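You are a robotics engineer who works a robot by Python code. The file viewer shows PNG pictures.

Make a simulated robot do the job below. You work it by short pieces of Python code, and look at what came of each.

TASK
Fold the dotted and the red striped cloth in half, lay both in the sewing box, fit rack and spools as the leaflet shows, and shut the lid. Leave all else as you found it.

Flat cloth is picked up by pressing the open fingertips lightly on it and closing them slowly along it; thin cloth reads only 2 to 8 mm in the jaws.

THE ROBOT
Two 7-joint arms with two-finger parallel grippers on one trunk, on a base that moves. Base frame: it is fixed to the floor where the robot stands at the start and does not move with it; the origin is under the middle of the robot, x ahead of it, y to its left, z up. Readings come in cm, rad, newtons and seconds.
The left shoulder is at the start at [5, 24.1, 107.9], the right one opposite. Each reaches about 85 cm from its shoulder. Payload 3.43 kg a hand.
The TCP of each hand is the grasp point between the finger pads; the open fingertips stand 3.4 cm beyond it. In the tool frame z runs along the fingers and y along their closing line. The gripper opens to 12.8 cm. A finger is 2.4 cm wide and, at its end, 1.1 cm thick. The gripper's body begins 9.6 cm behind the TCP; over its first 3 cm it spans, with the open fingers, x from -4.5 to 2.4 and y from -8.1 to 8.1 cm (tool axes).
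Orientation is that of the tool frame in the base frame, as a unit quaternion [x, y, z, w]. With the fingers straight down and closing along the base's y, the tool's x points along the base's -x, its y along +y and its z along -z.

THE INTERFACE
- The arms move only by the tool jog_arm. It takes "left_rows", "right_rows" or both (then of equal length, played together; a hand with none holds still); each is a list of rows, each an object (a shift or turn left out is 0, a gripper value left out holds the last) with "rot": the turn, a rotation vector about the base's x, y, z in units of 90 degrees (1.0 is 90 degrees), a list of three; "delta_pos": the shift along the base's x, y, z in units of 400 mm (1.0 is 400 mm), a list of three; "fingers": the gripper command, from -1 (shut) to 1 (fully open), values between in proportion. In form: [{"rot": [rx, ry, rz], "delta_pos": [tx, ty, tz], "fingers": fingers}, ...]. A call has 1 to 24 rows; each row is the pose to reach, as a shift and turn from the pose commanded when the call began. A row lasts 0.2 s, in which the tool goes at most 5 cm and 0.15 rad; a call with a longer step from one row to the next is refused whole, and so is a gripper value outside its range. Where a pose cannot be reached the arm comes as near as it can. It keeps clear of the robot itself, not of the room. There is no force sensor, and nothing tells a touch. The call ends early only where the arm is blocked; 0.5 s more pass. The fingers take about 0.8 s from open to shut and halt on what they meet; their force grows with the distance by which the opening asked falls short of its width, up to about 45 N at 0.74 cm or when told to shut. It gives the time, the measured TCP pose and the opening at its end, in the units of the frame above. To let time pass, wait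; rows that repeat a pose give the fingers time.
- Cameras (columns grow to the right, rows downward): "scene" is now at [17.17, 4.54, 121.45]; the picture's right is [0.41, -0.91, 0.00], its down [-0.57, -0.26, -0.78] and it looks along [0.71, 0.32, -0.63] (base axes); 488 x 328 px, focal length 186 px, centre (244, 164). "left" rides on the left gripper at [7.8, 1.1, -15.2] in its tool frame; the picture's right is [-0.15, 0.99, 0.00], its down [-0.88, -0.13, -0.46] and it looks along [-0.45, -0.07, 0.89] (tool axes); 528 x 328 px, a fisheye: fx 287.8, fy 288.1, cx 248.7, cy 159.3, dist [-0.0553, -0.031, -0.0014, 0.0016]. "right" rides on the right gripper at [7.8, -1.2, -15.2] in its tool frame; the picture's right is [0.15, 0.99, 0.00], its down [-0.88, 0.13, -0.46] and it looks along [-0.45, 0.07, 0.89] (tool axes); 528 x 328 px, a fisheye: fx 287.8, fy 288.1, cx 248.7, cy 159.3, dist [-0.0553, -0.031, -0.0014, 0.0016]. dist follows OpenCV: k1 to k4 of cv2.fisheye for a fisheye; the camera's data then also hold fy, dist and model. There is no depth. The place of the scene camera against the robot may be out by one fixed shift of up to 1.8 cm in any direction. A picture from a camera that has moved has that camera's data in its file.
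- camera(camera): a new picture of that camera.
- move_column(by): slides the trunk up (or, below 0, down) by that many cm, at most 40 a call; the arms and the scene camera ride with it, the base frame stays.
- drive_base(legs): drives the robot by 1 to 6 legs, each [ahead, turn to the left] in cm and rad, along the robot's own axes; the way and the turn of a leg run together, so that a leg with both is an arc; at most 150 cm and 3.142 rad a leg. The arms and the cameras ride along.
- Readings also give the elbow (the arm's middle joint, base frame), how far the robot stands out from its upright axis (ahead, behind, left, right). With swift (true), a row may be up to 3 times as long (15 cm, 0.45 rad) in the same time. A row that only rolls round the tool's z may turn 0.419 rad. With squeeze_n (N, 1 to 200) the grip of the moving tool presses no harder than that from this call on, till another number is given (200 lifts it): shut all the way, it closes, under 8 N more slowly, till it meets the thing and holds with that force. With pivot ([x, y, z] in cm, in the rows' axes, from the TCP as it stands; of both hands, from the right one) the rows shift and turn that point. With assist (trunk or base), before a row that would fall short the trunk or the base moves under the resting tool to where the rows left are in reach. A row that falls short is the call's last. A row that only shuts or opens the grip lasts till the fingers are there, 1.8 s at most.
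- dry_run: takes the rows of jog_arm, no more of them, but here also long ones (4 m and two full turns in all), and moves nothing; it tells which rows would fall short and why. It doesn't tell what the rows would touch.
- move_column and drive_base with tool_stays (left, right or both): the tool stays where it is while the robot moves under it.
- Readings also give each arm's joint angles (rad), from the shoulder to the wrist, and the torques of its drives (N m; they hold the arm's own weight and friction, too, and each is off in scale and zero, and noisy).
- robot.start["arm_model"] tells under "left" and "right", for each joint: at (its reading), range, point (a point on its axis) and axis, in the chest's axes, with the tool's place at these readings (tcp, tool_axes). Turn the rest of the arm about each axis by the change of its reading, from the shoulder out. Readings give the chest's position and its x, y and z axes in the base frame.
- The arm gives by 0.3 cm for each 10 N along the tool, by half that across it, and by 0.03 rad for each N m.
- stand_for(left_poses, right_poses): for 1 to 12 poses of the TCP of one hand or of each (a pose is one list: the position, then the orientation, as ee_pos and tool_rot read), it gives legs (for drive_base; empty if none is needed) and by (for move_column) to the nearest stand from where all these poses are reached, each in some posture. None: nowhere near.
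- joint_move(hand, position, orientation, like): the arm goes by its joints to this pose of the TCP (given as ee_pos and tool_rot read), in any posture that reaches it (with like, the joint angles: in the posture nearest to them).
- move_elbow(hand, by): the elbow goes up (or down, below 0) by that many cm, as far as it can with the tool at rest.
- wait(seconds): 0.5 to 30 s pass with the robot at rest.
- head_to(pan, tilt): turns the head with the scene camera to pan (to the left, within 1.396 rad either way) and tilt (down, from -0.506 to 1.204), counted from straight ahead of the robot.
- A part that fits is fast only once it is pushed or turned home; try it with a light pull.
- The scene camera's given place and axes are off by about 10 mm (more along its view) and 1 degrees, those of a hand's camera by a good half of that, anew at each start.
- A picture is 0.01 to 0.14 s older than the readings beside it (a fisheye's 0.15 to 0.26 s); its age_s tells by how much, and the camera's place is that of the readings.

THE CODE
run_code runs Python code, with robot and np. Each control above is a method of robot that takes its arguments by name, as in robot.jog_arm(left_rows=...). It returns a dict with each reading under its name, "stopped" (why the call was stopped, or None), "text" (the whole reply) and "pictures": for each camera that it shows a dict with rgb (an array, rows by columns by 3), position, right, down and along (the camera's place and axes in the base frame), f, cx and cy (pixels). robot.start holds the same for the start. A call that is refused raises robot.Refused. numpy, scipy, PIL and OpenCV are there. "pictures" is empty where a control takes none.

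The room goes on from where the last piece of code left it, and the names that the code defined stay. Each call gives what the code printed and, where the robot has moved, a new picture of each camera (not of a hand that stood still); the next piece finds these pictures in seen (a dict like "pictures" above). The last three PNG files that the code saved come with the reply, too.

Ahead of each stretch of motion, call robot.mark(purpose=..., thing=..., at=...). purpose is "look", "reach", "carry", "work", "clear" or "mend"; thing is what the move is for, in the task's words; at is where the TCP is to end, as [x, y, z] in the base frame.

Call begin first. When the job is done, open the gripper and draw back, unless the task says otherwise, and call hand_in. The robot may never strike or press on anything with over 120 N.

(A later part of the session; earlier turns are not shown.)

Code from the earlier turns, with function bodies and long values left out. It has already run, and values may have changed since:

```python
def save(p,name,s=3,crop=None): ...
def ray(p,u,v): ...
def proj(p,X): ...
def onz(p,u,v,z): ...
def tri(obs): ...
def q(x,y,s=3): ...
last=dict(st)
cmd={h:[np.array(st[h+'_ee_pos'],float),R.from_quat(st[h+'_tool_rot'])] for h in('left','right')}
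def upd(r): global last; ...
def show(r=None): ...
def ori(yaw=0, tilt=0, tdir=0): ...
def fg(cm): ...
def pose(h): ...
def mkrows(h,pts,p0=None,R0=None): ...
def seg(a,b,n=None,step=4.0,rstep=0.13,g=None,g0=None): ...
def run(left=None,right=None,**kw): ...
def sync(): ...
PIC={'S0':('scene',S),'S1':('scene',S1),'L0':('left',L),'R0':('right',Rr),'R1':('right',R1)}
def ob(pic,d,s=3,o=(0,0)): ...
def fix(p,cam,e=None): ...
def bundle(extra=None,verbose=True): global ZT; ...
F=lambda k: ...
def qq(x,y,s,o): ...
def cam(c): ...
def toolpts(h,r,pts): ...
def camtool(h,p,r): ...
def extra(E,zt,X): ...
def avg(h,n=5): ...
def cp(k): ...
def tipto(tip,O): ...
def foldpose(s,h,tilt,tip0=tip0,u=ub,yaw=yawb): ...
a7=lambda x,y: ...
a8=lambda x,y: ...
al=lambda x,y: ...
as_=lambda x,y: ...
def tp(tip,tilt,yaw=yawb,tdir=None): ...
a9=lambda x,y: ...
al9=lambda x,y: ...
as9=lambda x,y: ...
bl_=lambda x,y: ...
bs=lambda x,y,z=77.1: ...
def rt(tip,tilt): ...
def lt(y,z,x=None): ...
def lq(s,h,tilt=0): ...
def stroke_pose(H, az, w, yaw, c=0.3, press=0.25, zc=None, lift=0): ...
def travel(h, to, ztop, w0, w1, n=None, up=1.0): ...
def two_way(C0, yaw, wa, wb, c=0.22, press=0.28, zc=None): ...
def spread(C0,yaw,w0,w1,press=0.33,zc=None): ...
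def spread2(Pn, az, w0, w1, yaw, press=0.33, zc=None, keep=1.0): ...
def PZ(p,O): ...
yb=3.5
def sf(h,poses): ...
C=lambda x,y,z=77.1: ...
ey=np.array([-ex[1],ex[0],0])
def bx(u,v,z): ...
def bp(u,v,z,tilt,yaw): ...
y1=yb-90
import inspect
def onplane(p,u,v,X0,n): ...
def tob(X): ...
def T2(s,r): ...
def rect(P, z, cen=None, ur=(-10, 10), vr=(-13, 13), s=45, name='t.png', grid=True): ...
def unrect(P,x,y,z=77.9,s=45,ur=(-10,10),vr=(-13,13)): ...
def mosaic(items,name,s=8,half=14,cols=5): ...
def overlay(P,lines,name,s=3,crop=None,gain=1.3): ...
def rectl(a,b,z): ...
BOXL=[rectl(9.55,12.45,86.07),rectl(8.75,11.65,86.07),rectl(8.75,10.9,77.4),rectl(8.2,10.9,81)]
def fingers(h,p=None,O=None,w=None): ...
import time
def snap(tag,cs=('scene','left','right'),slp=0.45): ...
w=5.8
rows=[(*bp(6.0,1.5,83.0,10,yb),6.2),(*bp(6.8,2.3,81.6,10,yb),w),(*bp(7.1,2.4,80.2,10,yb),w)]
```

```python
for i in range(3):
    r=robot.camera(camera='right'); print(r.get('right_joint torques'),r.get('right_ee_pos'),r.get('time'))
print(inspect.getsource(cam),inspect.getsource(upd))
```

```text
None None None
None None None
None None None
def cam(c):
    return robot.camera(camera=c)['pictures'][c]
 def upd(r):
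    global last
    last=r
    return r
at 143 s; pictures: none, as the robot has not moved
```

```python
upd(robot.wait(seconds=0.5)); show()
```

```text
t 143.2 stopped None base [18.09, -0.43, 0.572] chest [17.88, -0.13, 107.56]
left [60.87, 29.66, 87.82] z [ 0. -0. -1.] y [-0.99 -0.16  0.  ] open 12.8 q [1.843, 0.122, -1.885, 1.208, -1.21, 1.415, -0.963] elb [33.32, 40.92, 115.35] tq [13.98, 1.73, 5.49, -0.76, 0.03, -0.15, 0.11]
right [95.63, -1.5, 83.34] z [ 0.17  0.01 -0.99] y [-0.06  1.    0.  ] open 5.81 q [1.566, 0.644, -1.599, 0.696, -1.641, 1.403, -2.566] elb [66.47, -17.77, 107.47] tq [18.81, 1.05, 4.49, 0.28, -0.7, -1.2, -0.03]
at 143 s; pictures: scene
```

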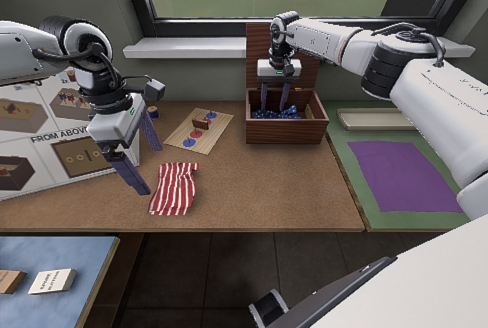

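```python
rows=[(*bp(6.85,2.4,79.2,10,yb),5.8),(*bp(6.85,2.4,78.3,10,yb),5.8),(*bp(6.85,2.4,77.8,10,yb),5.8)]
robot.mark(purpose='mend',thing='dotted cloth',at=bp(4.5,1.2,77.8,10,yb)[0].tolist())
run(right=rows); show()
snap('40')
save(F('R40'),'r.png',3); rect(F('R40'),77.9,name='t1.png')
```

```text
t 143.9 stopped None base [18.09, -0.43, 0.572] chest [17.84, 0.0, 107.57]
left [60.83, 29.77, 87.69] z [ 0. -0. -1.] y [-0.99 -0.16  0.  ] open 12.8 q [1.843, 0.122, -1.885, 1.208, -1.21, 1.415, -0.963] elb [33.32, 40.84, 115.24] tq [13.77, 1.6, 5.19, -1.39, -0.03, -0.2, 0.1]
right [95.61, -1.54, 81.66] z [ 0.18  0.01 -0.98] y [-0.06  1.    0.  ] open 5.8 q [1.532, 0.654, -1.599, 0.717, -1.648, 1.363, -2.553] elb [66.29, -18.08, 106.48] tq [10.59, 0.64, 2.94, 1.42, 0.24, -0.2, 0.08]
at 144 s; pictures: scene, right, r.png, t1.png
```

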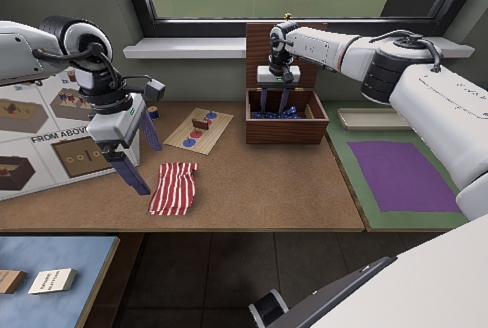

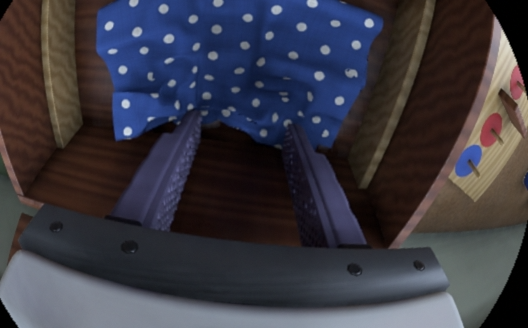

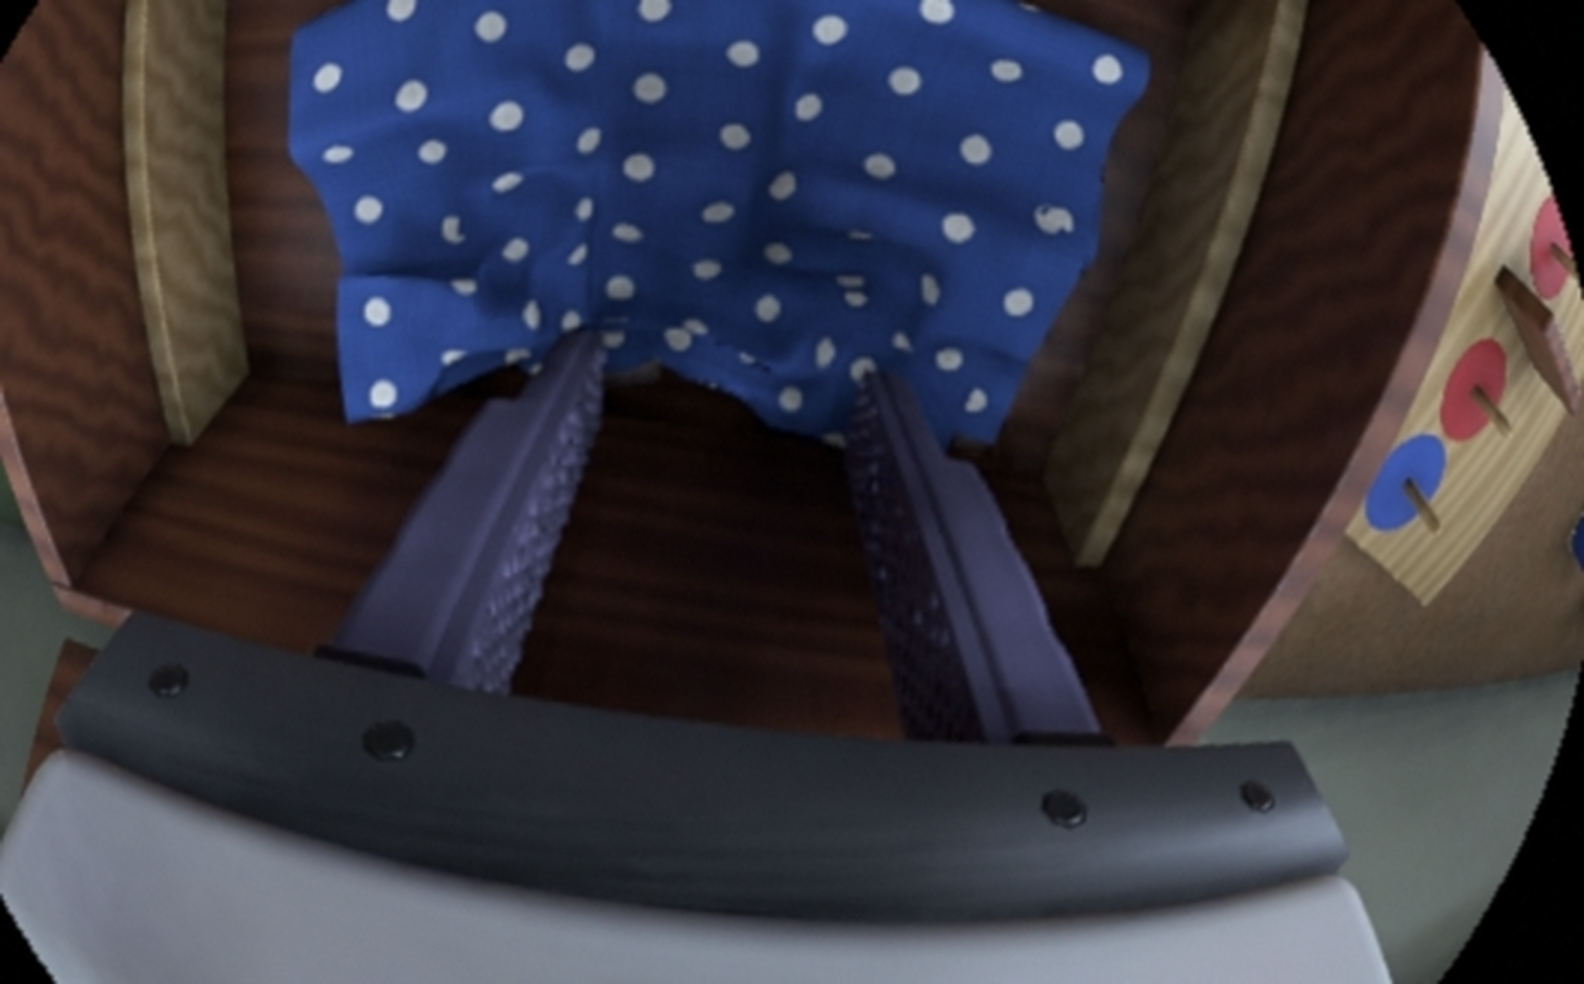

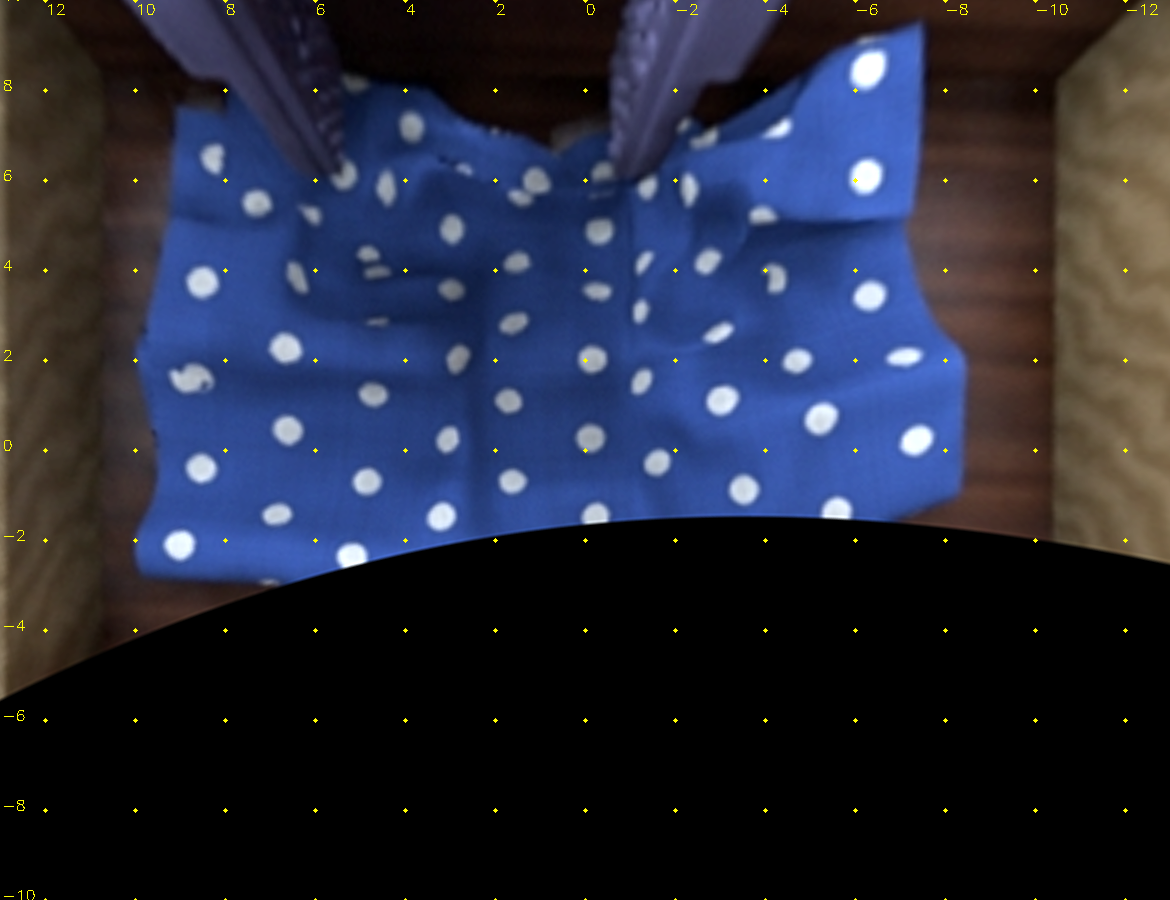

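```python
rows=[]
for du,dw in ((0.5,0.3),(1.0,0.8),(1.5,1.3),(1.9,1.8),(2.2,2.3),(2.2,2.3)):
    rows.append((*bp(6.85-du,2.4-dw/2,77.9,10,yb),5.8+dw))
run(right=rows); show()
snap('41')
save(F('R41'),'r.png',3); rect(F('R41'),77.9,name='t1.png')
```

```text
t 145.4 stopped None base [18.09, -0.43, 0.572] chest [17.88, 0.03, 107.54]
left [60.96, 29.68, 87.75] z [-0. -0. -1.] y [-0.99 -0.16  0.  ] open 12.8 q [1.843, 0.122, -1.885, 1.208, -1.21, 1.415, -0.963] elb [33.05, 40.54, 115.44] tq [14.62, 1.95, 5.44, -1.44, -0.03, -0.12, 0.09]
right [93.47, -2.62, 81.68] z [ 0.18  0.02 -0.98] y [-0.06  1.    0.  ] open 8.09 q [1.538, 0.775, -1.607, 0.949, -1.67, 1.365, -2.445] elb [66.12, -21.81, 106.48] tq [10.84, 1.62, 3.39, 0.29, 0.12, 0.53, 0.1]
at 145 s; pictures: scene, right, r.png, t1.png
```

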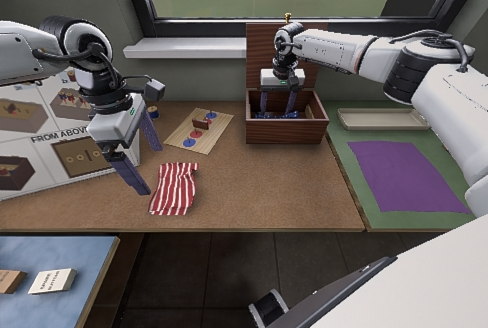

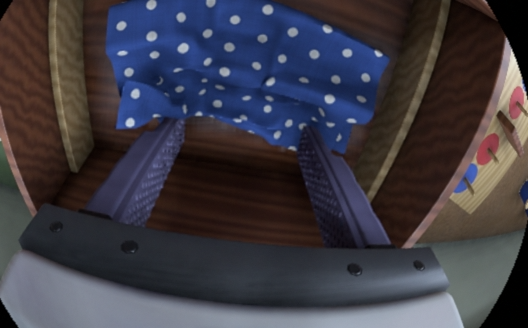

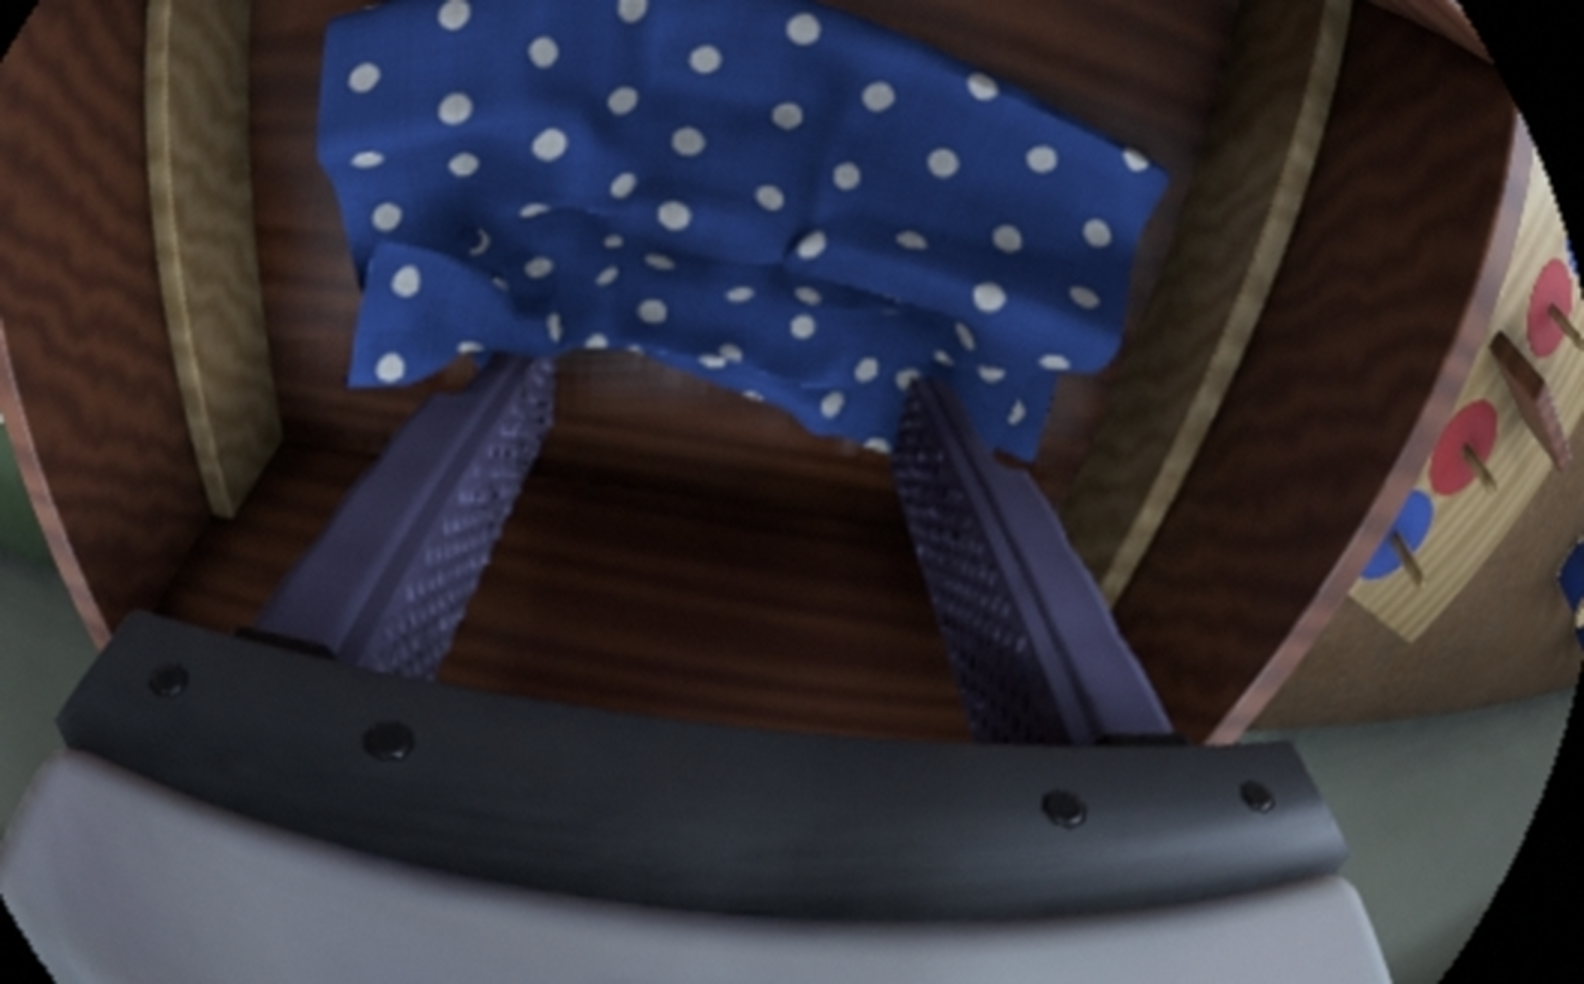

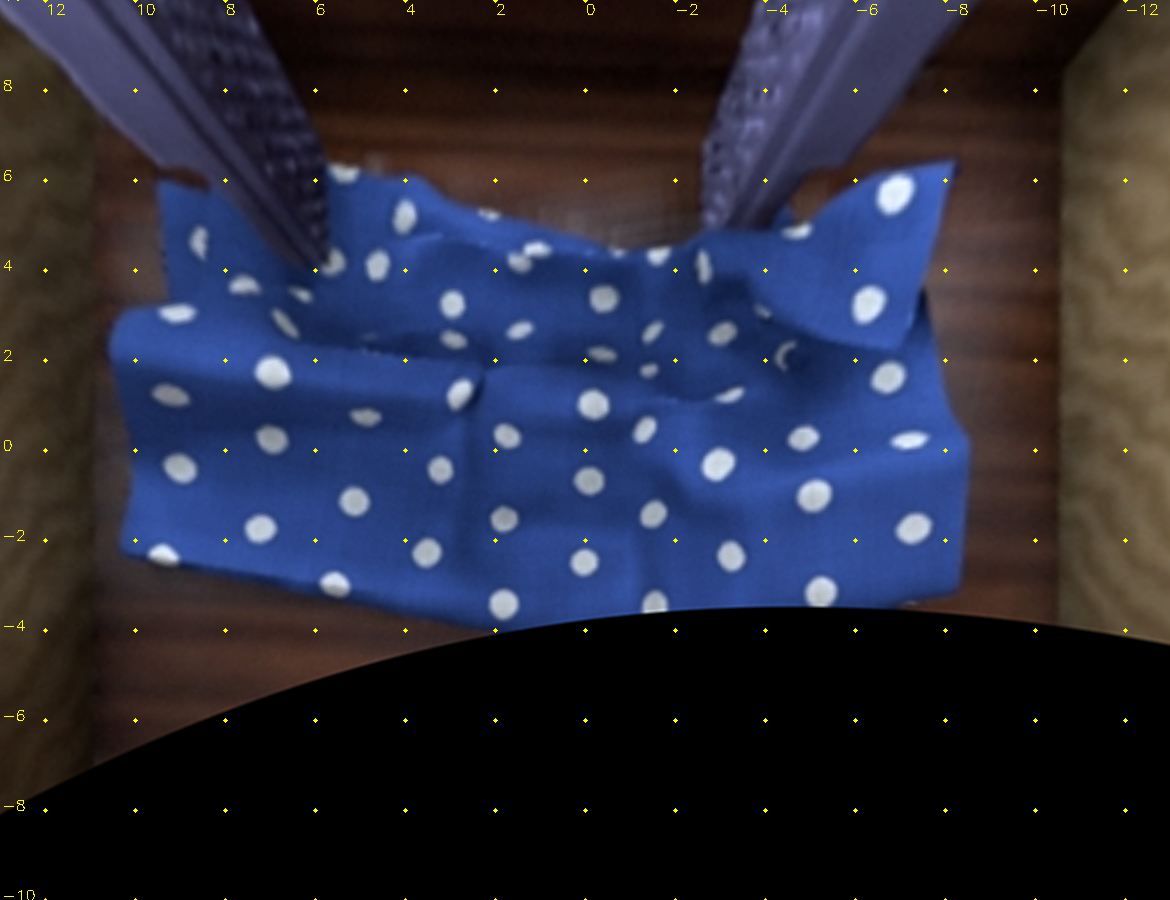

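```python
P=F('R41');a=np.clip(np.asarray(P['rgb']).astype(float)*1.8,0,255).astype(np.uint8)
save(a,'r.png',12,(105,80,235,160))
P=F('S41');a=np.clip(np.asarray(P['rgb']).astype(float)*1.8,0,255).astype(np.uint8)
save(a,'s.png',16,(245,95,325,130))
```

```text
at 145 s; pictures: r.png, s.png
```

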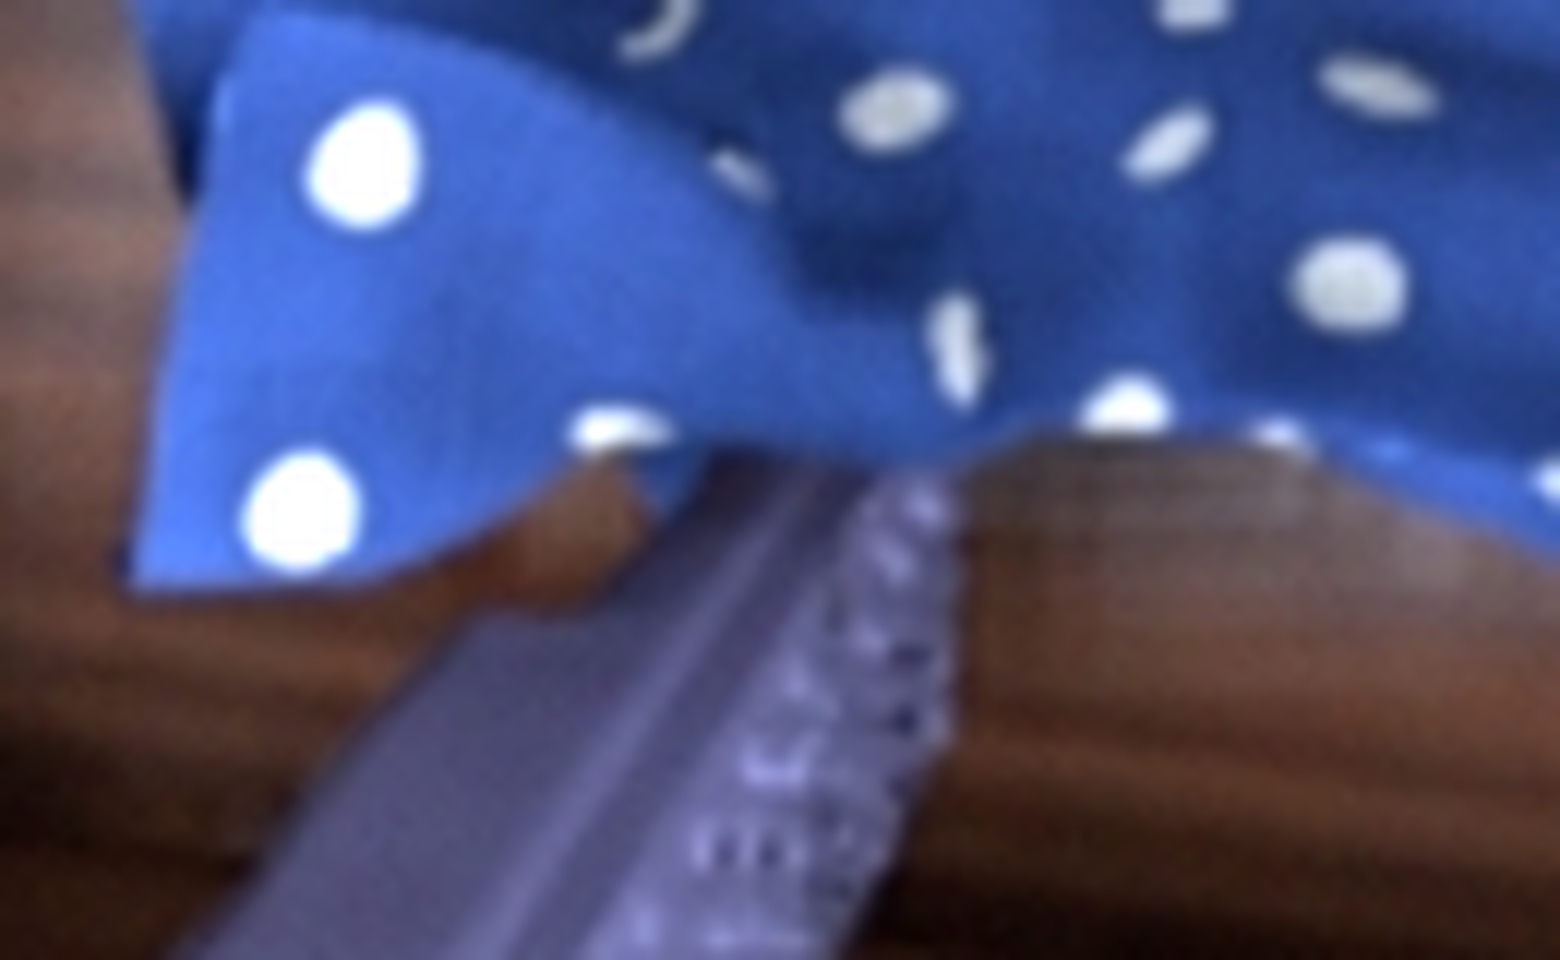

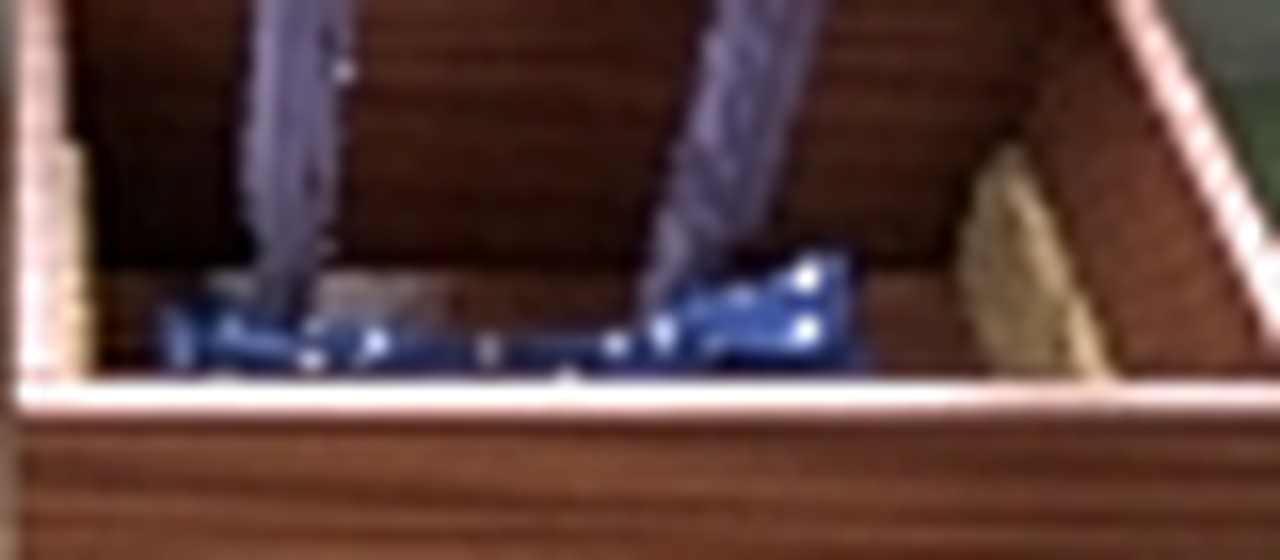

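```python
rows=[]
for u,dw in ((5.0,2.8),(5.4,3.3),(5.8,3.8),(6.2,4.3),(6.5,4.8),(6.5,4.8)):
    rows.append((*bp(u,2.4-dw/2,77.9,10,yb),5.8+dw))
run(right=rows); show()
snap('42')
save(F('R42'),'r.png',3); rect(F('R42'),77.9,name='t1.png')
```

```text
t 146.7 stopped None base [18.09, -0.43, 0.572] chest [17.86, 0.02, 107.54]
left [60.94, 29.67, 87.77] z [ 0. -0. -1.] y [-0.99 -0.16  0.  ] open 12.8 q [1.843, 0.122, -1.885, 1.208, -1.21, 1.415, -0.963] elb [33.05, 40.54, 115.44] tq [14.32, 1.58, 5.52, -0.77, 0.0, -0.08, 0.09]
right [95.29, -3.67, 81.55] z [ 0.18  0.01 -0.98] y [-0.06  1.    0.  ] open 10.6 q [1.532, 0.733, -1.599, 0.81, -1.653, 1.365, -2.539] elb [66.05, -20.4, 106.47] tq [11.54, 1.56, 2.76, 0.23, -0.33, -0.13, 0.12]
at 147 s; pictures: scene, right, r.png, t1.png
```

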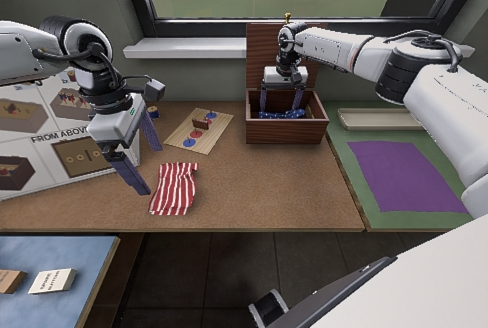

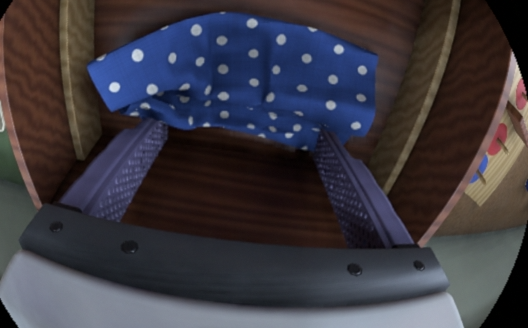

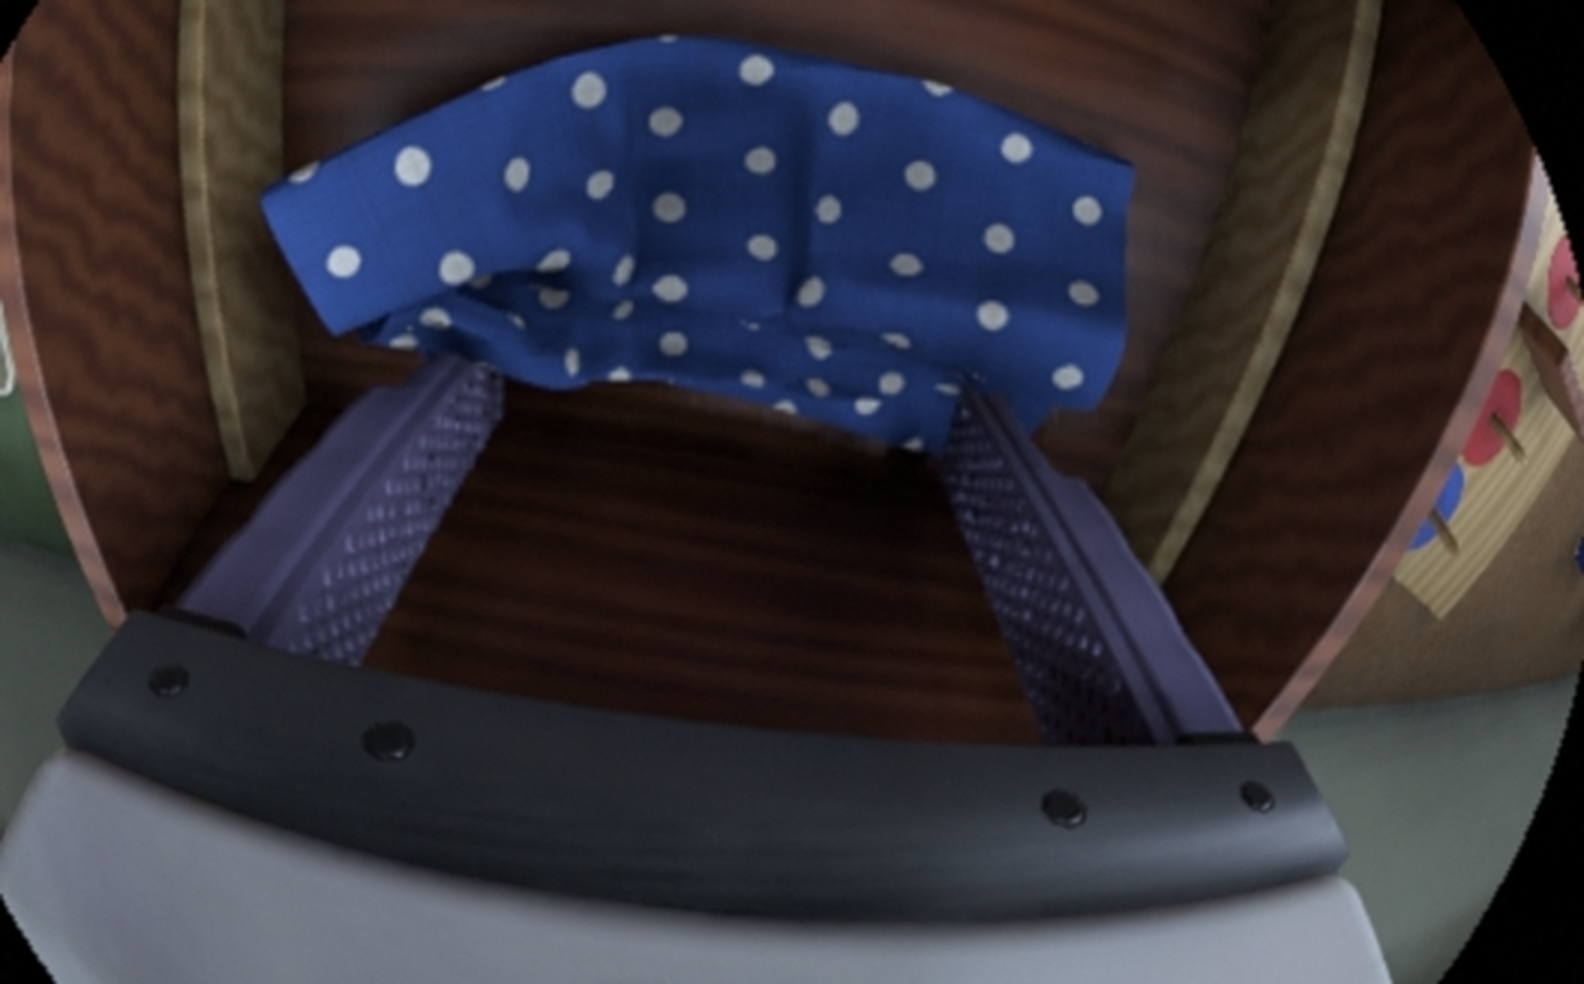

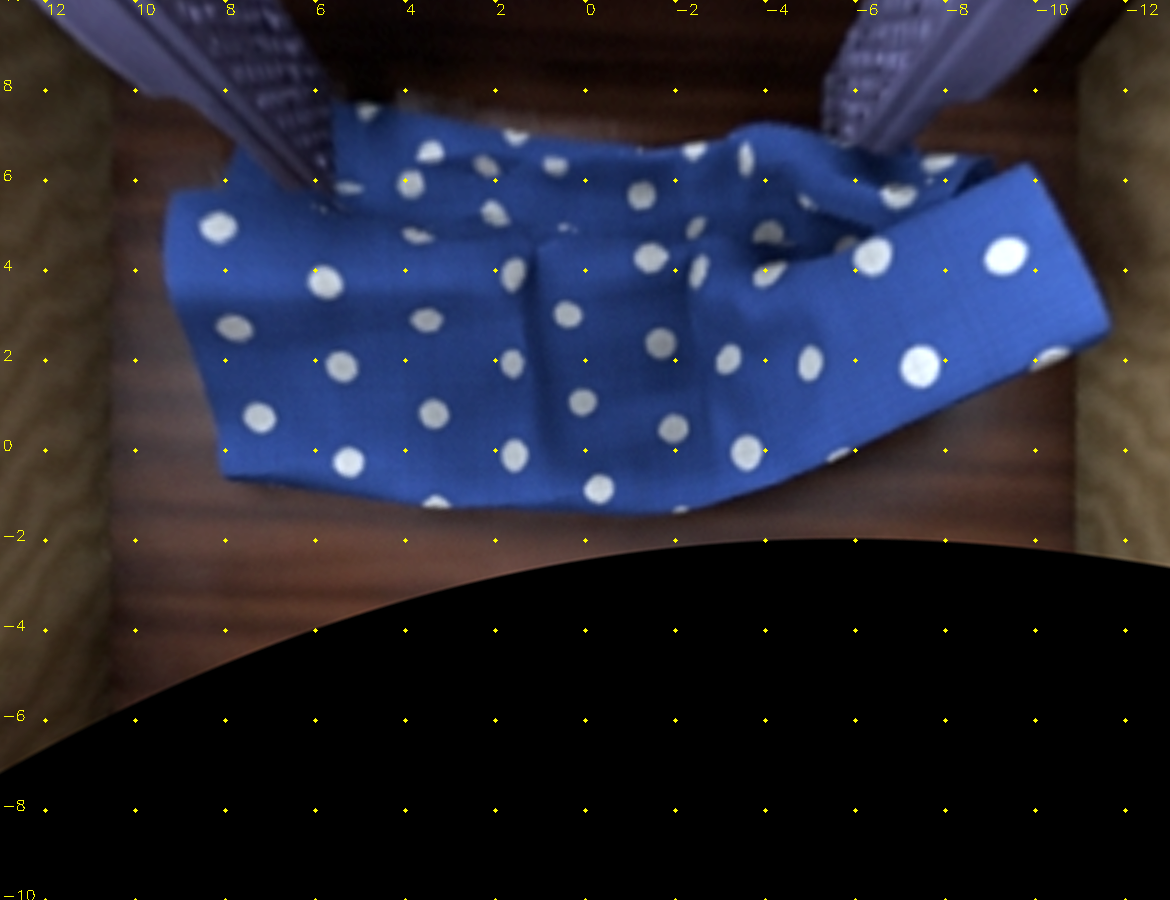

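```python
rows=[(*bp(6.5,0.3,77.95,10,yb),10.0),(*bp(6.5,0.3,78.8,10,yb),10.0),(*bp(6.5,0.3,80.5,10,yb),10.0),(*bp(6.0,0.3,83,10,yb),10.0),(*bp(4.0,0.3,85,8,yb),10.0)]
robot.mark(purpose='mend',thing='dotted cloth',at=rows[-1][0].tolist())
run(right=rows); show()
snap('43')
save(F('R43'),'r.png',3); rect(F('R43'),77.9,name='t1.png')
P=F('S43');a=np.clip(np.asarray(P['rgb']).astype(float)*1.8,0,255).astype(np.uint8)
save(a,'s.png',16,(245,95,325,130))
```

```text
t 148.4 stopped None base [18.09, -0.43, 0.572] chest [17.91, 0.05, 107.57]
left [61.01, 29.66, 87.74] z [ 0. -0. -1.] y [-0.99 -0.16  0.  ] open 12.8 q [1.843, 0.122, -1.885, 1.208, -1.21, 1.415, -0.963] elb [33.05, 40.54, 115.44] tq [14.35, 1.86, 5.32, -0.96, -0.02, -0.09, 0.13]
right [92.97, -3.8, 88.33] z [ 0.14  0.01 -0.99] y [-0.06  1.    0.  ] open 10.28 q [1.655, 0.789, -1.581, 0.939, -1.641, 1.531, -2.478] elb [65.78, -22.2, 109.49] tq [16.19, 0.81, 5.2, 1.06, -0.13, -0.19, 0.15]
at 148 s; pictures: scene, right, r.png, t1.png, s.png
```

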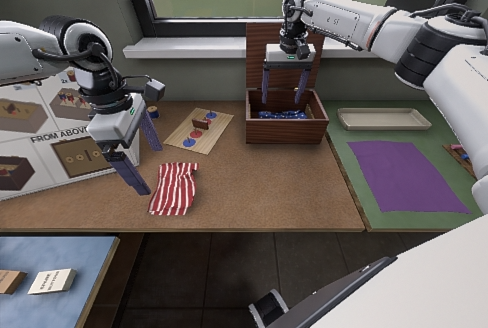

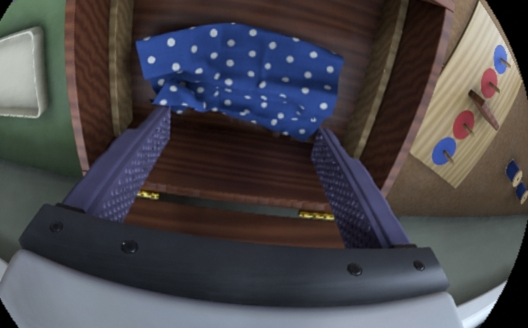

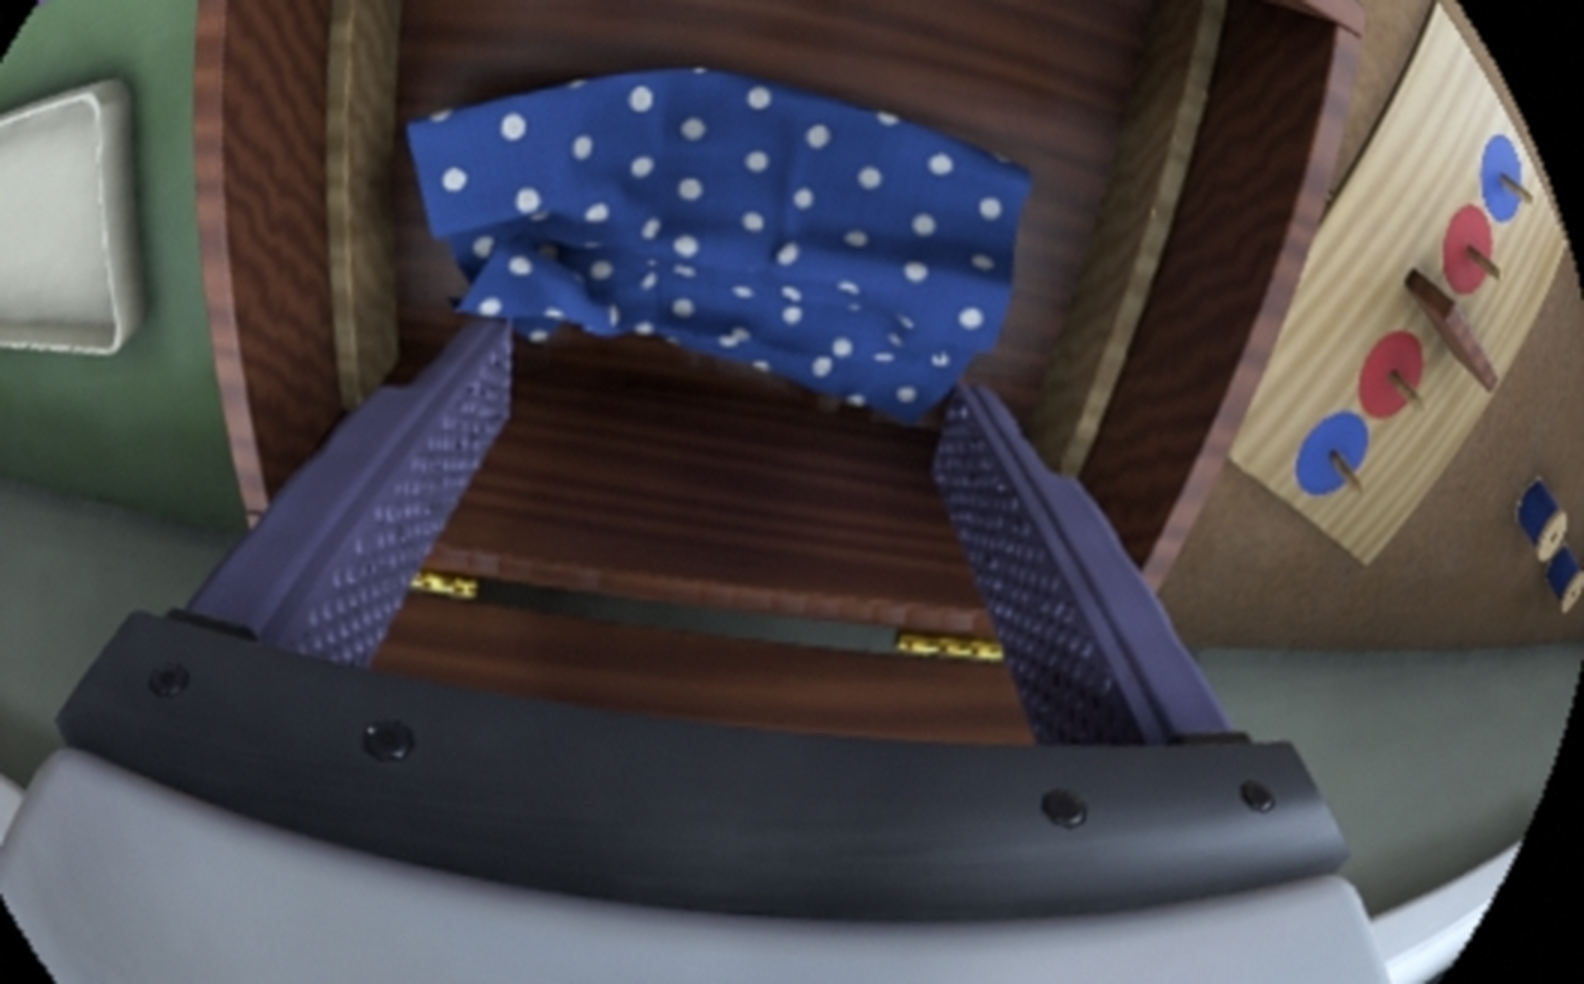

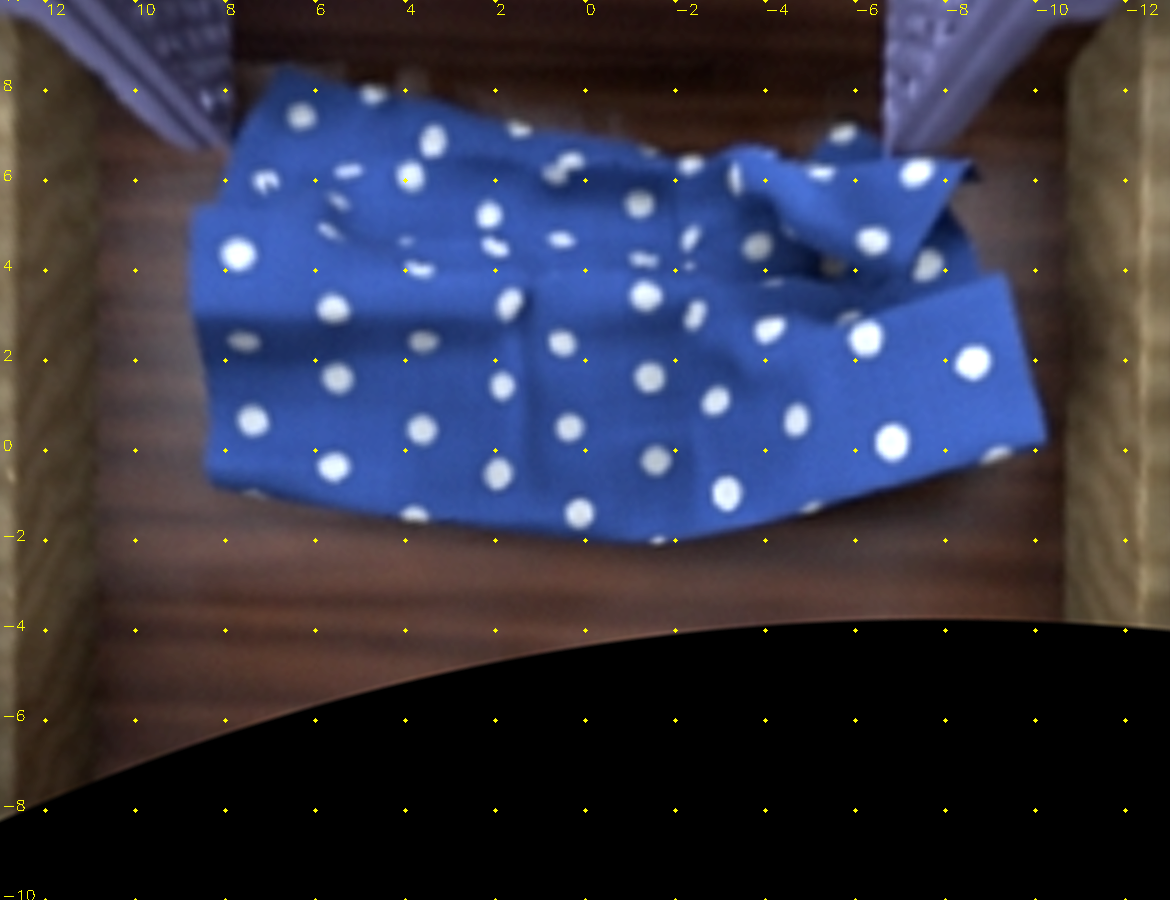

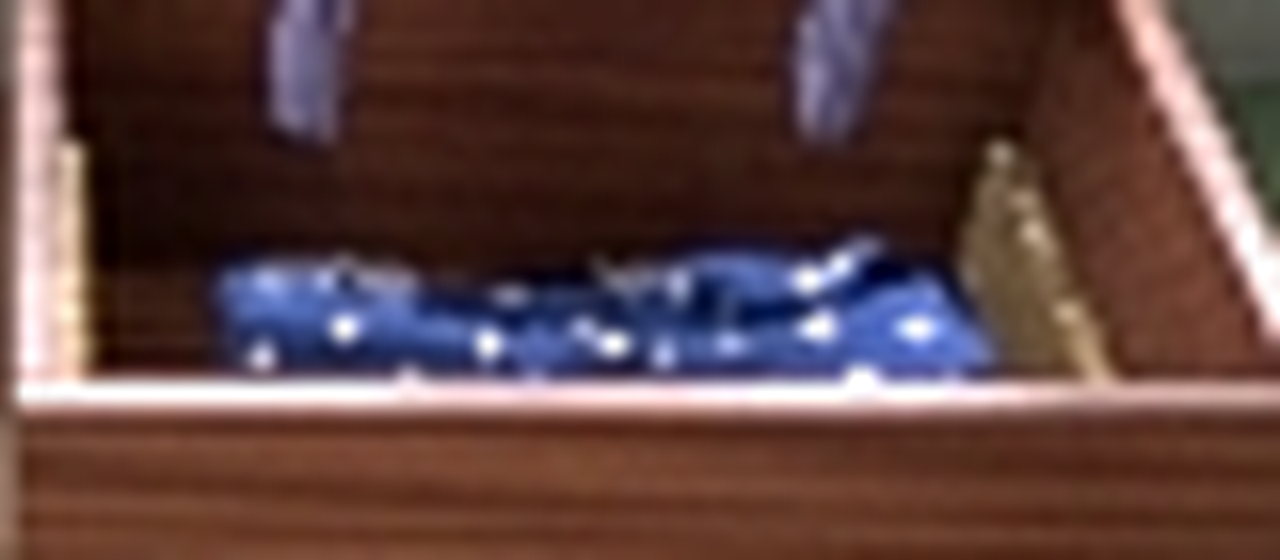

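```python
ZB=78.07
def boxstroke(h,u0,v0,u1,v1,w0,w1,yaw,az=None,c=0.3,press=0.25,step=0.9):
    az=yb if az is None else az
    n=int(np.ceil((w1-w0)/step))
    S=lambda t,lift=0: stroke_pose(bx(u0+(u1-u0)*t,v0+(v1-v0)*t,0),az,w0+(w1-w0)*t,yaw,c,press,ZB,lift)
    return [S(0,1.0),S(0),S(0)]+[S(t) for t in np.arange(1,n+1)/n]+[S(1)]
st=boxstroke('right',-0.9,-0.7,-5.9,-0.3,1.2,11.4,y1)
p0,R0=cmd['right']
app=seg((p0,R0),(st[0][0]+[0,0,3.5],st[0][1]),n=11,g=1.2,g0=10.0)+[(st[0][0]+[0,0,1.5],st[0][1],1.2)]
e=st[-1]
rows=app+st+[(e[0]+[0,0,1.2],e[1],e[2]),(e[0]+[0,0,3.2],e[1],e[2]),(e[0]+[0,0,5.5]-ey*1.0,ori(y1),e[2]-1)]
for i in (0,20):
    print(robot.dry_run(right_rows=mkrows('right',rows[i:i+20]))['text'][:300])
robot.mark(purpose='mend',thing='dotted cloth',at=e[0].tolist())
run(right=rows); show()
snap('44')
save(F('R44'),'r.png',3); rect(F('R44'),77.9,name='t1.png')
```

```text
every row is in reach
every row is in reach
t 160.0 stopped None base [18.09, -0.43, 0.572] chest [17.92, 0.05, 107.57]
left [61.01, 29.67, 87.74] z [ 0. -0. -1.] y [-0.99 -0.16  0.  ] open 12.8 q [1.845, 0.122, -1.885, 1.208, -1.21, 1.415, -0.963] elb [33.29, 40.87, 115.21] tq [14.0, 1.84, 5.36, -1.15, -0.08, -0.06, 0.12]
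right [89.79, -5.53, 86.91] z [ 0.  0. -1.] y [1.   0.06 0.  ] open 10.43 q [1.625, 0.827, -1.566, 0.96, -1.567, 1.625, -0.927] elb [65.69, -23.27, 108.71] tq [15.84, -0.08, 5.22, 0.47, 0.0, 0.03, 0.09]
at 160 s; pictures: scene, right, r.png, t1.png
```

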